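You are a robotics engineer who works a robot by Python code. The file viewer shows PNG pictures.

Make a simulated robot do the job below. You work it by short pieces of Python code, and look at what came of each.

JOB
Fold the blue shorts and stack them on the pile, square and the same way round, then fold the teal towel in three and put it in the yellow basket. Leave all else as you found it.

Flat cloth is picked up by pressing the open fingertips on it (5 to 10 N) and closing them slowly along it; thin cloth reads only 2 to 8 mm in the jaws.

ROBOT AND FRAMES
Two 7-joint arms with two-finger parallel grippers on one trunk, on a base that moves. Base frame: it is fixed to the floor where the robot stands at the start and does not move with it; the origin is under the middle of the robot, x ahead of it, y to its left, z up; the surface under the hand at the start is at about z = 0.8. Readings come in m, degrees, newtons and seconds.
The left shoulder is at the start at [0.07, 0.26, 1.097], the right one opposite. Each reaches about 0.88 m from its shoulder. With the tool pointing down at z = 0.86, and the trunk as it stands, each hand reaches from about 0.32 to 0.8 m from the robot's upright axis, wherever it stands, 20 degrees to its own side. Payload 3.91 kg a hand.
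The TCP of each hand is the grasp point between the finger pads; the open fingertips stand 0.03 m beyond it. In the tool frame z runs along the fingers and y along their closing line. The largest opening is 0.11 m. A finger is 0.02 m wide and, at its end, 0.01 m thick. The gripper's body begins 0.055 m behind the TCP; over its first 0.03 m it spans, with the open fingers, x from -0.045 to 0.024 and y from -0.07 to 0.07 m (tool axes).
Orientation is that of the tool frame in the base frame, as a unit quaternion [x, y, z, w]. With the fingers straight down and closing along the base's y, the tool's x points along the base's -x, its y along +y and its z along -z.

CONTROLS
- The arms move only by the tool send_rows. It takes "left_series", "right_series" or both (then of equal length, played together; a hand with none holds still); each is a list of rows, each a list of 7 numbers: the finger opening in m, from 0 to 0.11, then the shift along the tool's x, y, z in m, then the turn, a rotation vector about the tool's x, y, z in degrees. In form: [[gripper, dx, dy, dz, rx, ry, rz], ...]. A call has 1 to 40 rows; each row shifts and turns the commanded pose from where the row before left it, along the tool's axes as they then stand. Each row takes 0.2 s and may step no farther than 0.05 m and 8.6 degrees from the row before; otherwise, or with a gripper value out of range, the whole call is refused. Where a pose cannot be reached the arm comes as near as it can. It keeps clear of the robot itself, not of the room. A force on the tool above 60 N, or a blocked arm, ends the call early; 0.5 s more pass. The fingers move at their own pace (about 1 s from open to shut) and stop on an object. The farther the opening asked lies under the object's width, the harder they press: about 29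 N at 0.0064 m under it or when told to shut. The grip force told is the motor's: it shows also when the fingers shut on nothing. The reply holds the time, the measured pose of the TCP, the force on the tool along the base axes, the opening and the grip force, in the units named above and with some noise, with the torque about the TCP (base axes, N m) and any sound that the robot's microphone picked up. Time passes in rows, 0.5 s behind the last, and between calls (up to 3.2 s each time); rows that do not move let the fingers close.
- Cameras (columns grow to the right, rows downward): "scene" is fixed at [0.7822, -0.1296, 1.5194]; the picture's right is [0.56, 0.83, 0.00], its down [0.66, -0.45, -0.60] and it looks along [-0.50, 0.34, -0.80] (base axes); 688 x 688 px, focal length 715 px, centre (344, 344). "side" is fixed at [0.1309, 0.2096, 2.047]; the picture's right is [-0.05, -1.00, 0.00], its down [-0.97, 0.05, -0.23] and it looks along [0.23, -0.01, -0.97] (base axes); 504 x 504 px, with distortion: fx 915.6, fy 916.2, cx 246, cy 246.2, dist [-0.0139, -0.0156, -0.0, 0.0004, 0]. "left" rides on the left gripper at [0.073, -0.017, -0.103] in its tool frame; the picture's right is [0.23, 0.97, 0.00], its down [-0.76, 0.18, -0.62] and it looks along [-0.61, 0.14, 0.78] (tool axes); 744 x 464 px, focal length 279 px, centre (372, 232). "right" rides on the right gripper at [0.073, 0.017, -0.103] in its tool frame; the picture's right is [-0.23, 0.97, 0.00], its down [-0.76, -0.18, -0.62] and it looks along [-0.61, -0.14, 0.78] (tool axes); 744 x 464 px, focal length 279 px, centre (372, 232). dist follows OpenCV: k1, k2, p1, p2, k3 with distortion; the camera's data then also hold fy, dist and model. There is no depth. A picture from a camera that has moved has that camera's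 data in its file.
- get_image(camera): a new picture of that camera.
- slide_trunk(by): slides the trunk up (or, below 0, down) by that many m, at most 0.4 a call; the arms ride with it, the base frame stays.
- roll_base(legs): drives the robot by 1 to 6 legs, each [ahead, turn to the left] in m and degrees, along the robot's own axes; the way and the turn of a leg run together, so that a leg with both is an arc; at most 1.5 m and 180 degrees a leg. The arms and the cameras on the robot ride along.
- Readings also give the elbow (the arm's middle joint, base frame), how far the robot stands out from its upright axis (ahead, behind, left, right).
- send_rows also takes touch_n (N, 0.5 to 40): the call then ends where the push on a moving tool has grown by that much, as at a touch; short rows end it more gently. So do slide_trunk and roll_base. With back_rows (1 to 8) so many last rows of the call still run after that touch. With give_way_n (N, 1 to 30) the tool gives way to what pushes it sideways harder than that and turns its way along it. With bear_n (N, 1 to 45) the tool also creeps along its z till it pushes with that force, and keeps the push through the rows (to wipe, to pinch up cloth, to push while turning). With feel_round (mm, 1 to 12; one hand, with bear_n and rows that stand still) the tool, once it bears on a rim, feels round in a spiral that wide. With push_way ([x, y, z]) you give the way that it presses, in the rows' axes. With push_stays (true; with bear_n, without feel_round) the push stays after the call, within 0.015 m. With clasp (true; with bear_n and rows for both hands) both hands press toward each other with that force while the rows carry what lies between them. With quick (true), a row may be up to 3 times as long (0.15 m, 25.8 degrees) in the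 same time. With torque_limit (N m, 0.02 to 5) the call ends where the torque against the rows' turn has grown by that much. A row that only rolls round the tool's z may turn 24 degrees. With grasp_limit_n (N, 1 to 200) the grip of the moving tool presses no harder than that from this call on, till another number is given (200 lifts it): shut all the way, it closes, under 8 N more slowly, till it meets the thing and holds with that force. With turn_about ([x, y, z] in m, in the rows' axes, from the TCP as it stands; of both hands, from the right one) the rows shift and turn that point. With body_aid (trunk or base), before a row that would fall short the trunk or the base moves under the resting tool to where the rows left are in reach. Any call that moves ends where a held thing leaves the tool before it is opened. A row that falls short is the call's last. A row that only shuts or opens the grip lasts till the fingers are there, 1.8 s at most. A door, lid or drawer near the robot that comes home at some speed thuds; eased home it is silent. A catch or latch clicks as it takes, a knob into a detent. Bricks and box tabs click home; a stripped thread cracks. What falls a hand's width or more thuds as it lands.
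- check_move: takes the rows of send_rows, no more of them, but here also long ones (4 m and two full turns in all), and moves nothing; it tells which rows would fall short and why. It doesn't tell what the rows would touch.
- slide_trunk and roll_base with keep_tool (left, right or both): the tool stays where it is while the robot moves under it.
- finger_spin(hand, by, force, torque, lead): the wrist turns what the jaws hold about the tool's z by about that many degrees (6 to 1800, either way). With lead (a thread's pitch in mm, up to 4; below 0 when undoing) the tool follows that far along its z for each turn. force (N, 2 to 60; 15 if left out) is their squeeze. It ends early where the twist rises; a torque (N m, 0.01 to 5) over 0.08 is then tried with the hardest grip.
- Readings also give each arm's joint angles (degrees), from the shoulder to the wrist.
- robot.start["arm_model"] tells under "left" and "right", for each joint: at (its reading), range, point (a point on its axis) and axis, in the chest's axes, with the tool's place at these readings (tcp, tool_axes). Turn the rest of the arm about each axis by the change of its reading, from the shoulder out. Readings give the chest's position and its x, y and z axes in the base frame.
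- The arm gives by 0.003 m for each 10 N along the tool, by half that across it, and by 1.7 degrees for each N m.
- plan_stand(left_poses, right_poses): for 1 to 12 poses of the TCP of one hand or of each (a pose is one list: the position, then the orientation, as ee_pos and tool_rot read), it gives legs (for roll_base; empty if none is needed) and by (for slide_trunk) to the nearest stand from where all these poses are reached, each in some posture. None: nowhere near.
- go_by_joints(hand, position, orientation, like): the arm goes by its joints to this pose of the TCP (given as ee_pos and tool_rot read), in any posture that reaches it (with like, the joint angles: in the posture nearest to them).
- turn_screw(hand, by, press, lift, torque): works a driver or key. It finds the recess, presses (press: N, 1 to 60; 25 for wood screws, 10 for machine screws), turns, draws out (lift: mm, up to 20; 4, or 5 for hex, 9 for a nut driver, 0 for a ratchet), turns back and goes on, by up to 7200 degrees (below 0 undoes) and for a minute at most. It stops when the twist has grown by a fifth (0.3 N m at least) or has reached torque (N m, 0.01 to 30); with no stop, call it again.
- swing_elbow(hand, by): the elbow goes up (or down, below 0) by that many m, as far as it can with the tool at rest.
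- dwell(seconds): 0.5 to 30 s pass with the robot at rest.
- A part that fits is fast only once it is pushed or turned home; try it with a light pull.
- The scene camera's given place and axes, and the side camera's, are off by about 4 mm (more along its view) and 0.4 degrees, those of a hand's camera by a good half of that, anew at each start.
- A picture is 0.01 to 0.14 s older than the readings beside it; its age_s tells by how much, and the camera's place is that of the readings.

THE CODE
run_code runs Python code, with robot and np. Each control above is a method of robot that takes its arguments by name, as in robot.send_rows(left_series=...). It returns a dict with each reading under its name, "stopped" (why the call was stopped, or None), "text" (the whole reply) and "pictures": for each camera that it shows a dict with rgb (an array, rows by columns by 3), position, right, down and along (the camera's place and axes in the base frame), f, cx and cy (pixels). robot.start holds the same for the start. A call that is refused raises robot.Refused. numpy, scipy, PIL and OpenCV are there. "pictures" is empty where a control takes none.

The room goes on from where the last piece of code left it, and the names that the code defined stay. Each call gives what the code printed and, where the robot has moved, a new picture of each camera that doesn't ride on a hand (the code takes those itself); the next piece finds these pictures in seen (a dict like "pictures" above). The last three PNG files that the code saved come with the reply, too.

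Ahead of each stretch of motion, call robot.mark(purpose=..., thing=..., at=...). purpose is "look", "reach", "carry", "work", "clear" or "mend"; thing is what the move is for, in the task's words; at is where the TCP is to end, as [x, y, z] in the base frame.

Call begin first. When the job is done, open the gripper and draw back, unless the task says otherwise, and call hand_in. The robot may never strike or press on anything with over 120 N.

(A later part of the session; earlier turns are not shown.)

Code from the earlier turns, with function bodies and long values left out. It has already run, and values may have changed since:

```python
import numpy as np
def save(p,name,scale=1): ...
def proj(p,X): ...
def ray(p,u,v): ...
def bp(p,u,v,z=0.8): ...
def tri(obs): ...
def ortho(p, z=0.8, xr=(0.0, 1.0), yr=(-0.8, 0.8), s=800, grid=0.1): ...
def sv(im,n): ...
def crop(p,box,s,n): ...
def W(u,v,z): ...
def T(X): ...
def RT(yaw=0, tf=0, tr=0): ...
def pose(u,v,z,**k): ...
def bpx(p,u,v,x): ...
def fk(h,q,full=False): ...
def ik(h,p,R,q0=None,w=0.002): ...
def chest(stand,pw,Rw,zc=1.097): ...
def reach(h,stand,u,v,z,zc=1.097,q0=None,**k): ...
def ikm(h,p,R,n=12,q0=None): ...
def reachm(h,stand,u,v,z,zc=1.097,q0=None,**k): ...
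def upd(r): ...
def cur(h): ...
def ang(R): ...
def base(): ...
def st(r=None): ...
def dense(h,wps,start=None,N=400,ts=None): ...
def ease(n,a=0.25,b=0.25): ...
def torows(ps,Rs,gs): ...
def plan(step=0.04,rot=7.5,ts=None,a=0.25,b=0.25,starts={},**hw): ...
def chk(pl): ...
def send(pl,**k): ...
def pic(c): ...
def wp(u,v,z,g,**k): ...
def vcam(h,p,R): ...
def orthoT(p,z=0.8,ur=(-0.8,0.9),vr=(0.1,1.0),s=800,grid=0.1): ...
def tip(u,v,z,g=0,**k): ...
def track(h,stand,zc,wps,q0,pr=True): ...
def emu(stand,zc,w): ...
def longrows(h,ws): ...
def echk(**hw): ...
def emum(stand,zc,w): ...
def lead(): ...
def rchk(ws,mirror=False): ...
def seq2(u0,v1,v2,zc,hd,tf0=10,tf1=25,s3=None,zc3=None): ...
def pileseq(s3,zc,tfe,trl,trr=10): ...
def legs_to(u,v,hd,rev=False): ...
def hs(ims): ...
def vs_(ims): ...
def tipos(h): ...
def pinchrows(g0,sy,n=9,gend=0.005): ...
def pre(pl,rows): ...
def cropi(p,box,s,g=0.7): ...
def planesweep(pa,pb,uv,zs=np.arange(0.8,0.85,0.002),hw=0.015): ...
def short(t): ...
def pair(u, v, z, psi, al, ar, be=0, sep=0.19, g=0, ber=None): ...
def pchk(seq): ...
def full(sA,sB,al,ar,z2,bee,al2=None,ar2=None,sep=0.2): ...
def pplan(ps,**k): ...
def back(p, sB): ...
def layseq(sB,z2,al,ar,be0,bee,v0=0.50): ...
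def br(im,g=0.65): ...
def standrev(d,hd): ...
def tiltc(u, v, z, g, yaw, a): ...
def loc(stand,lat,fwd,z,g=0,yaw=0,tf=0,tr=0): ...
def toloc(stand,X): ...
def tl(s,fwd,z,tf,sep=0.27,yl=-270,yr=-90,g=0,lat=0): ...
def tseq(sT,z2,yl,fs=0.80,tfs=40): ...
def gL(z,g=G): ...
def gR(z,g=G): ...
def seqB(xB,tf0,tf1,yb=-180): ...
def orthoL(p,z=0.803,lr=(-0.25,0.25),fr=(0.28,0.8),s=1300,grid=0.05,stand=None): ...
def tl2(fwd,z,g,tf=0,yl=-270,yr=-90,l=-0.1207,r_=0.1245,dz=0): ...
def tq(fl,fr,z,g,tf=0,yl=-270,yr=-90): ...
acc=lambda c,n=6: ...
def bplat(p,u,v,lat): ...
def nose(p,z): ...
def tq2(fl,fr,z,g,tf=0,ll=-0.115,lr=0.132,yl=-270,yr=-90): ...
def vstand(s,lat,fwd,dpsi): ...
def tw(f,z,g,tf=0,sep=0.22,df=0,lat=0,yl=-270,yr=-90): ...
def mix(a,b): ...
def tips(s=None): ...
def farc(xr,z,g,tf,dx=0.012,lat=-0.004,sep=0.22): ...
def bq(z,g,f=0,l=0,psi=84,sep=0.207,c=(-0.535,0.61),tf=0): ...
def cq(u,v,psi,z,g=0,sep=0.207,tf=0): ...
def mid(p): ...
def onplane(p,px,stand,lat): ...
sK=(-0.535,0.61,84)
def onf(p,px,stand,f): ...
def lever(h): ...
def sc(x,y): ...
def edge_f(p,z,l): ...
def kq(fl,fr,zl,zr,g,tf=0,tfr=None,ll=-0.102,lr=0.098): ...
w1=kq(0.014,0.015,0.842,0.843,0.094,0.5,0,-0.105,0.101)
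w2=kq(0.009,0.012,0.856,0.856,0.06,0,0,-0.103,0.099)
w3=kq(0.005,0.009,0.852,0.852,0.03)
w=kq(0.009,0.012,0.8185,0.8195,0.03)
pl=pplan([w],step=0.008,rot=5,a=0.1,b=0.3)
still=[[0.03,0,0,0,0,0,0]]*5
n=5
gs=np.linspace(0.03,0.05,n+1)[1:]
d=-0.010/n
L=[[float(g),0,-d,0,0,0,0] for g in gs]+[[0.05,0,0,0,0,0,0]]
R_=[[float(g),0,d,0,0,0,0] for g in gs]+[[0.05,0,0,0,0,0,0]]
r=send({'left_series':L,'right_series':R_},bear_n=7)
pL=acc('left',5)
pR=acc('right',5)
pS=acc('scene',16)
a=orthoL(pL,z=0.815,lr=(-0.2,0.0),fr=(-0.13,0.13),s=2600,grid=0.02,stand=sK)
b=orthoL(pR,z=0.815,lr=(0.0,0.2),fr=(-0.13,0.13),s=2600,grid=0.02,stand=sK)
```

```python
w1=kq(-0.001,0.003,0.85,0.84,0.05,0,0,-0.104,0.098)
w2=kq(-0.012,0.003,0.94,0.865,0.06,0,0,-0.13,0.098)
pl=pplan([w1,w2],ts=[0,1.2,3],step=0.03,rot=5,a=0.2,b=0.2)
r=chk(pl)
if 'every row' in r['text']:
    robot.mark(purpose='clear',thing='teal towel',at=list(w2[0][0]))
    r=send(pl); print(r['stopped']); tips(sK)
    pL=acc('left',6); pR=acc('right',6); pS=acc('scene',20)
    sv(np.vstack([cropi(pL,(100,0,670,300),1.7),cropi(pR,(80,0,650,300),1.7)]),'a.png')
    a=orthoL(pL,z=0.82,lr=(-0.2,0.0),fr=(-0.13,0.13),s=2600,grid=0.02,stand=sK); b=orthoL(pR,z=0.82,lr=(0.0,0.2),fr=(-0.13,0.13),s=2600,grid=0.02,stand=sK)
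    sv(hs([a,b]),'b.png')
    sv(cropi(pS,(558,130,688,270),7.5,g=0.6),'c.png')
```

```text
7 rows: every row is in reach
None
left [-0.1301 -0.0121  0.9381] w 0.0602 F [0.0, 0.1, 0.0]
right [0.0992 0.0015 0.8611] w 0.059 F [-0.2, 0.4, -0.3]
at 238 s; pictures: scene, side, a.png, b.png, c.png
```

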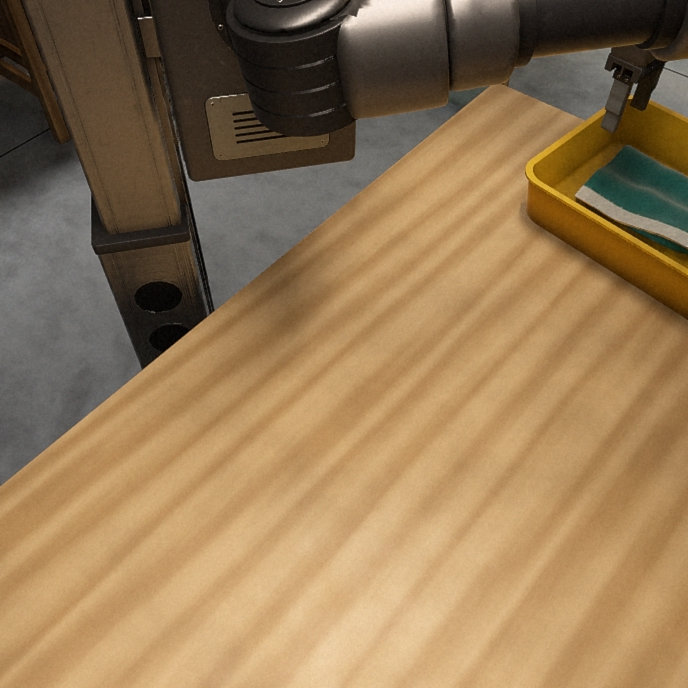

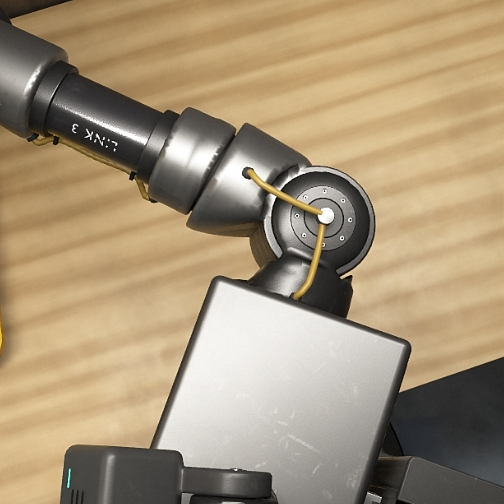

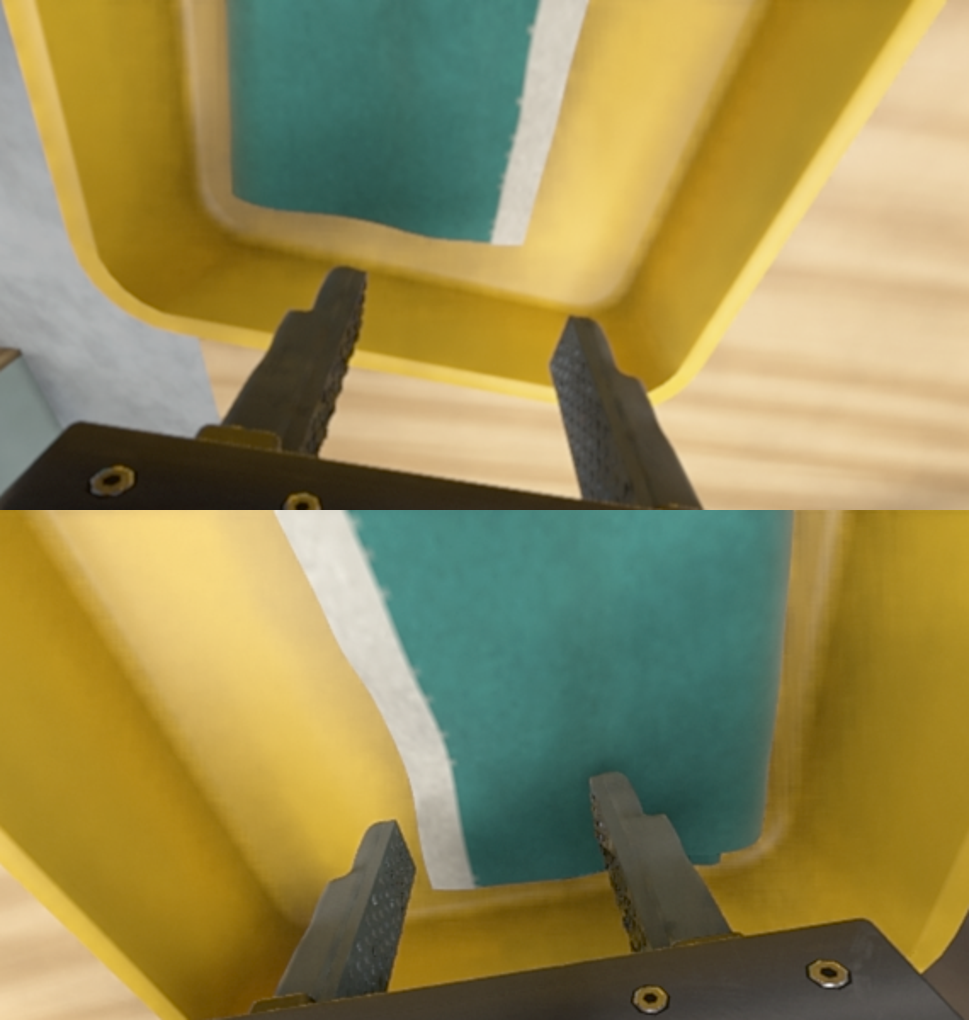

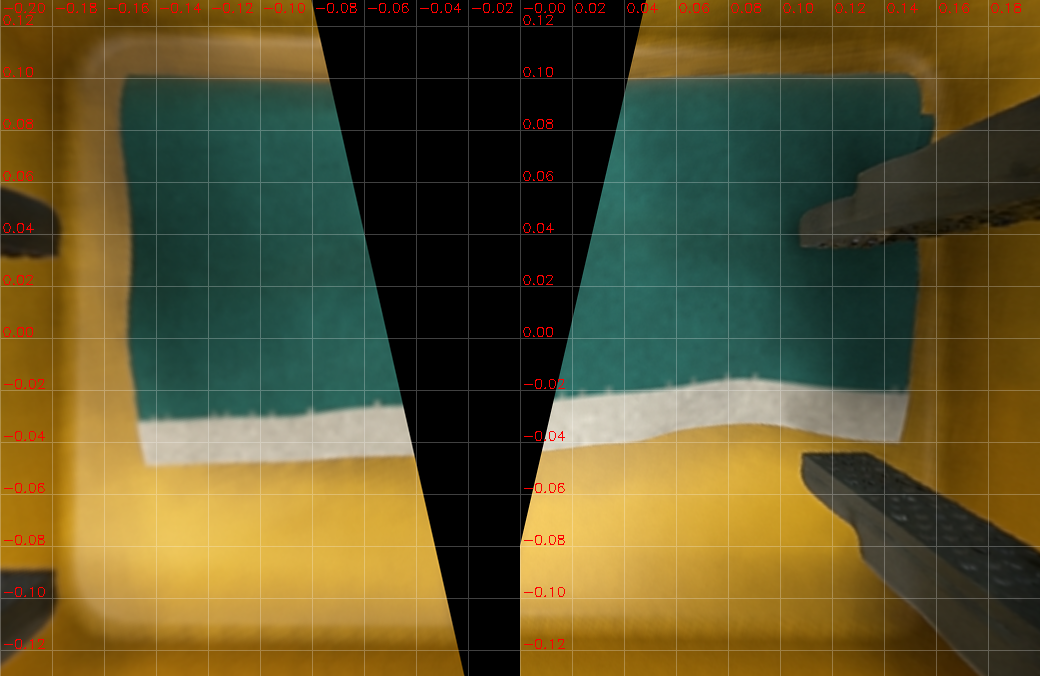

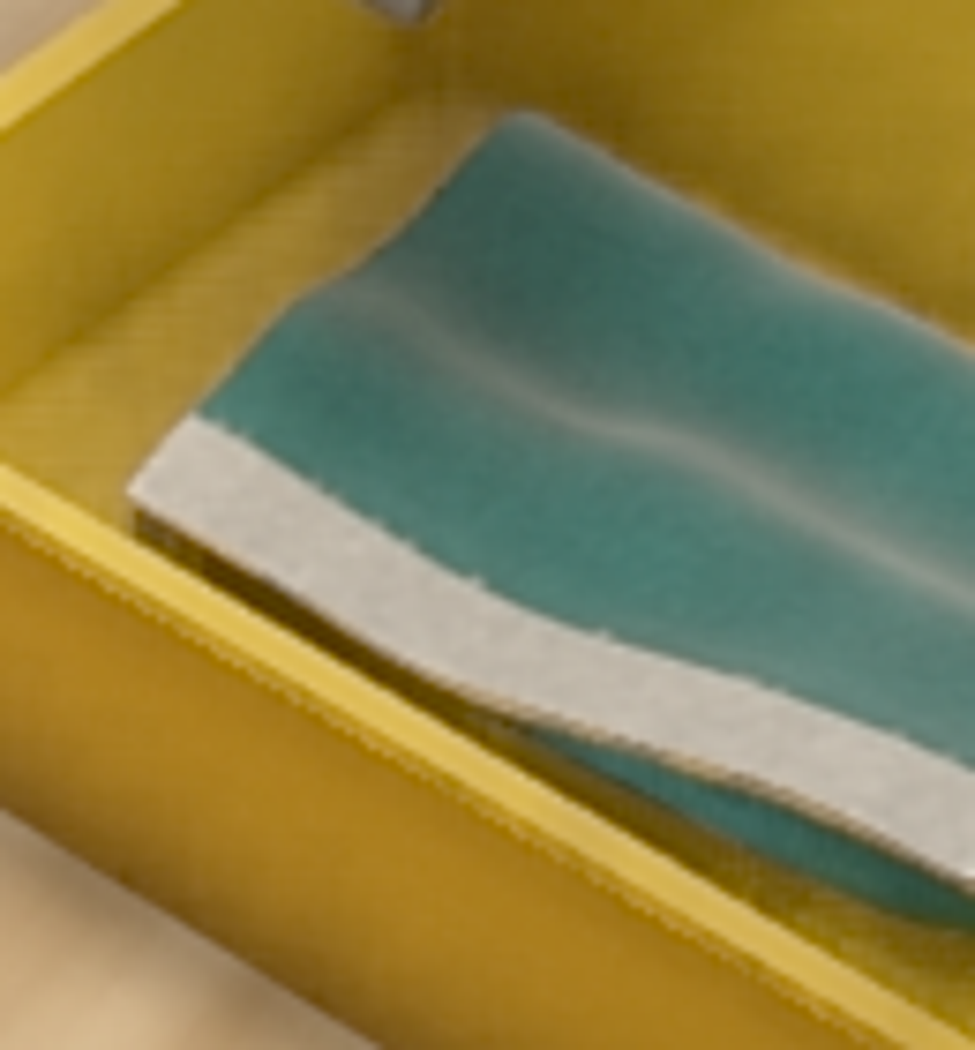

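```python
b=base()
L=[loc(sK,-0.15,-0.04,0.975,0.07,-270),loc(sK,-0.21,-0.15,1.0,0.08,-278)]
R_=[loc(sK,0.098,-0.012,0.945,0.07,-90),loc(sK,0.06,-0.17,1.0,0.08,-102)]
pl=plan(left=L,right=R_,ts=[0,1,2.6],step=0.035,rot=6)
r=chk(pl)
if 'every row' in r['text']:
    robot.mark(purpose='clear',thing='teal towel',at=list(R_[-1][0]))
    r=send(pl); st(r)
    pL=acc('left',6); pR=acc('right',6); pS=acc('scene',16)
    sv(np.vstack([cropi(pL,(0,0,744,400),1.3),cropi(pR,(0,0,744,400),1.3)]),'a.png')
    sv(cropi(pS,(488,70,688,330),4,g=0.7),'c.png')
```

```text
12 rows: every row is in reach
stopped: None
left [-0.4072  0.3858  1.03  ] {'tf': -0.1, 'tr': -0.0, 'yaw': 166.2} w 0.0804 gf 0.1 F [-0.1, -0.1, -0.2] q [113.6, -8.4, -99.2, 109.8, -70.1, 17.7, -36.3]
right [-0.3598  0.6509  1.0301] {'tf': 0.0, 'tr': 0.3, 'yaw': -18.3} w 0.0811 gf 0.0 F [-0.4, 0.5, -0.1] q [121.0, 37.0, -123.5, 111.4, -68.6, 17.8, -129.3]
base [-0.1443  0.1165 52.1   ] chest z 1.2167 t 241.2
at 241 s; pictures: scene, side, a.png, c.png
```

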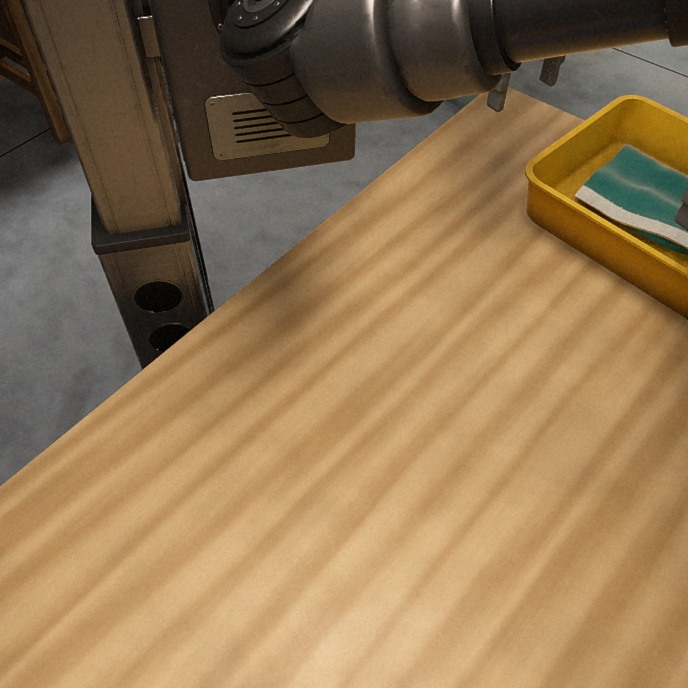

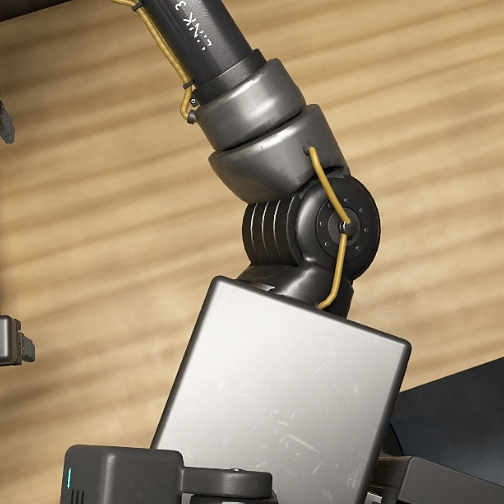

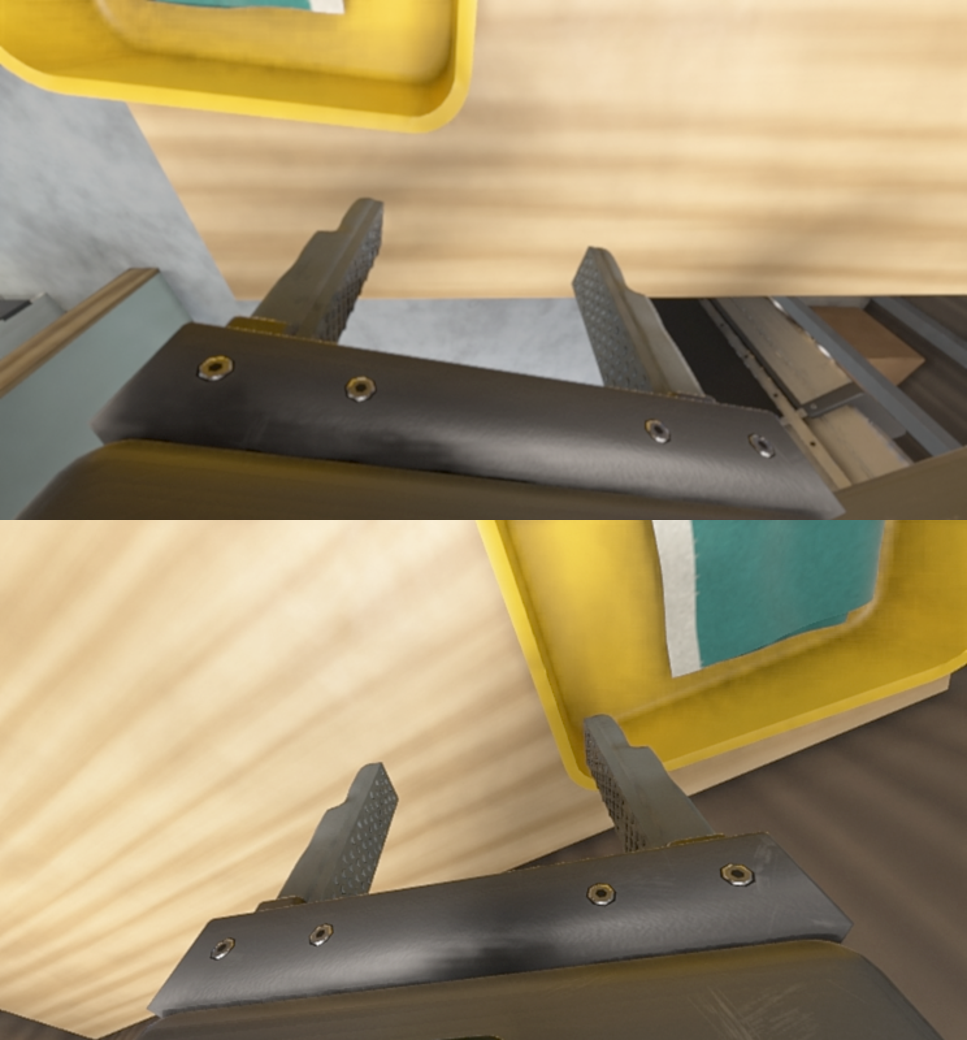

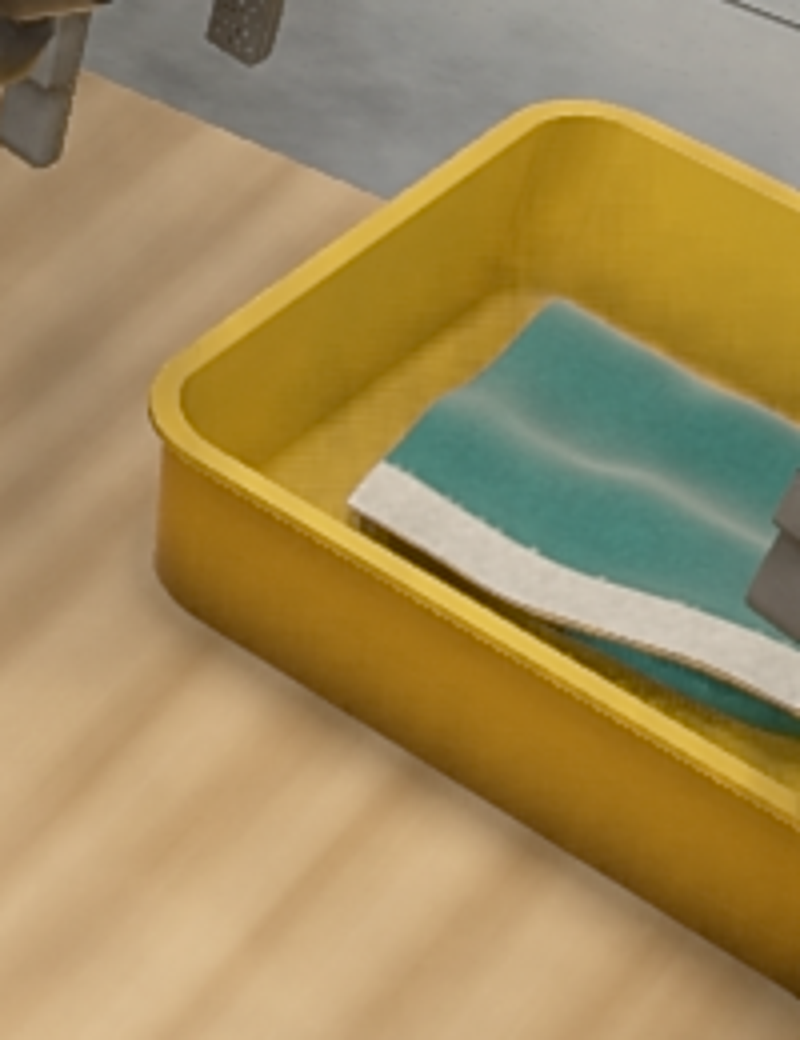

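```python
p0=robot.start['pictures']['scene']
sv(hs([cropi(p0,(488,70,688,330),2.5,g=0.8),cropi(pS,(488,70,688,330),2.5,g=0.8)]),'a.png')
```

```text
at 241 s; pictures: a.png
```

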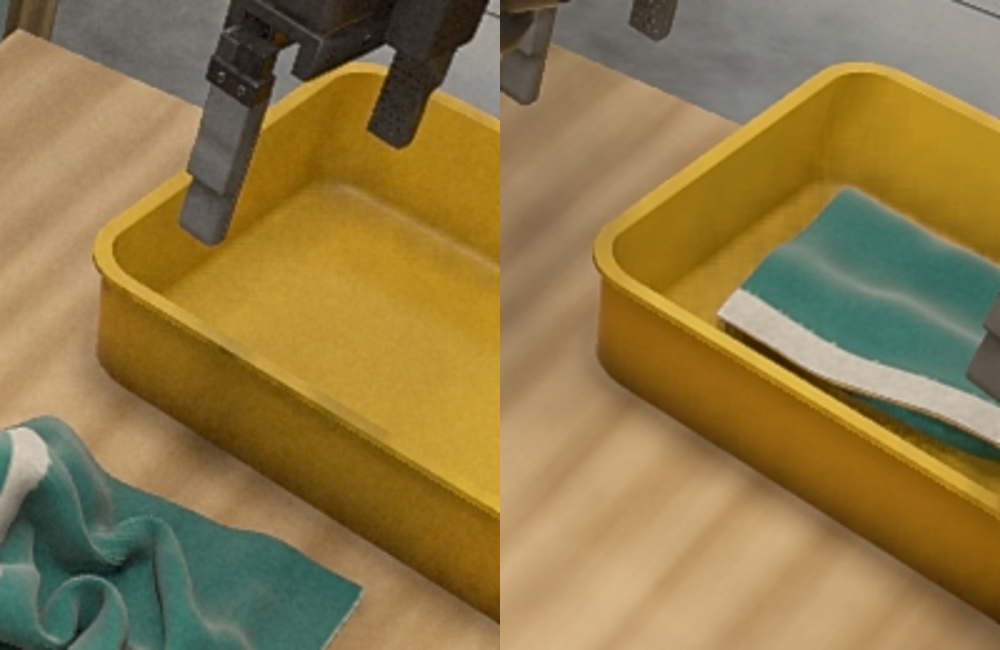

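Request:
hand_in()

```text
Handed in.
```

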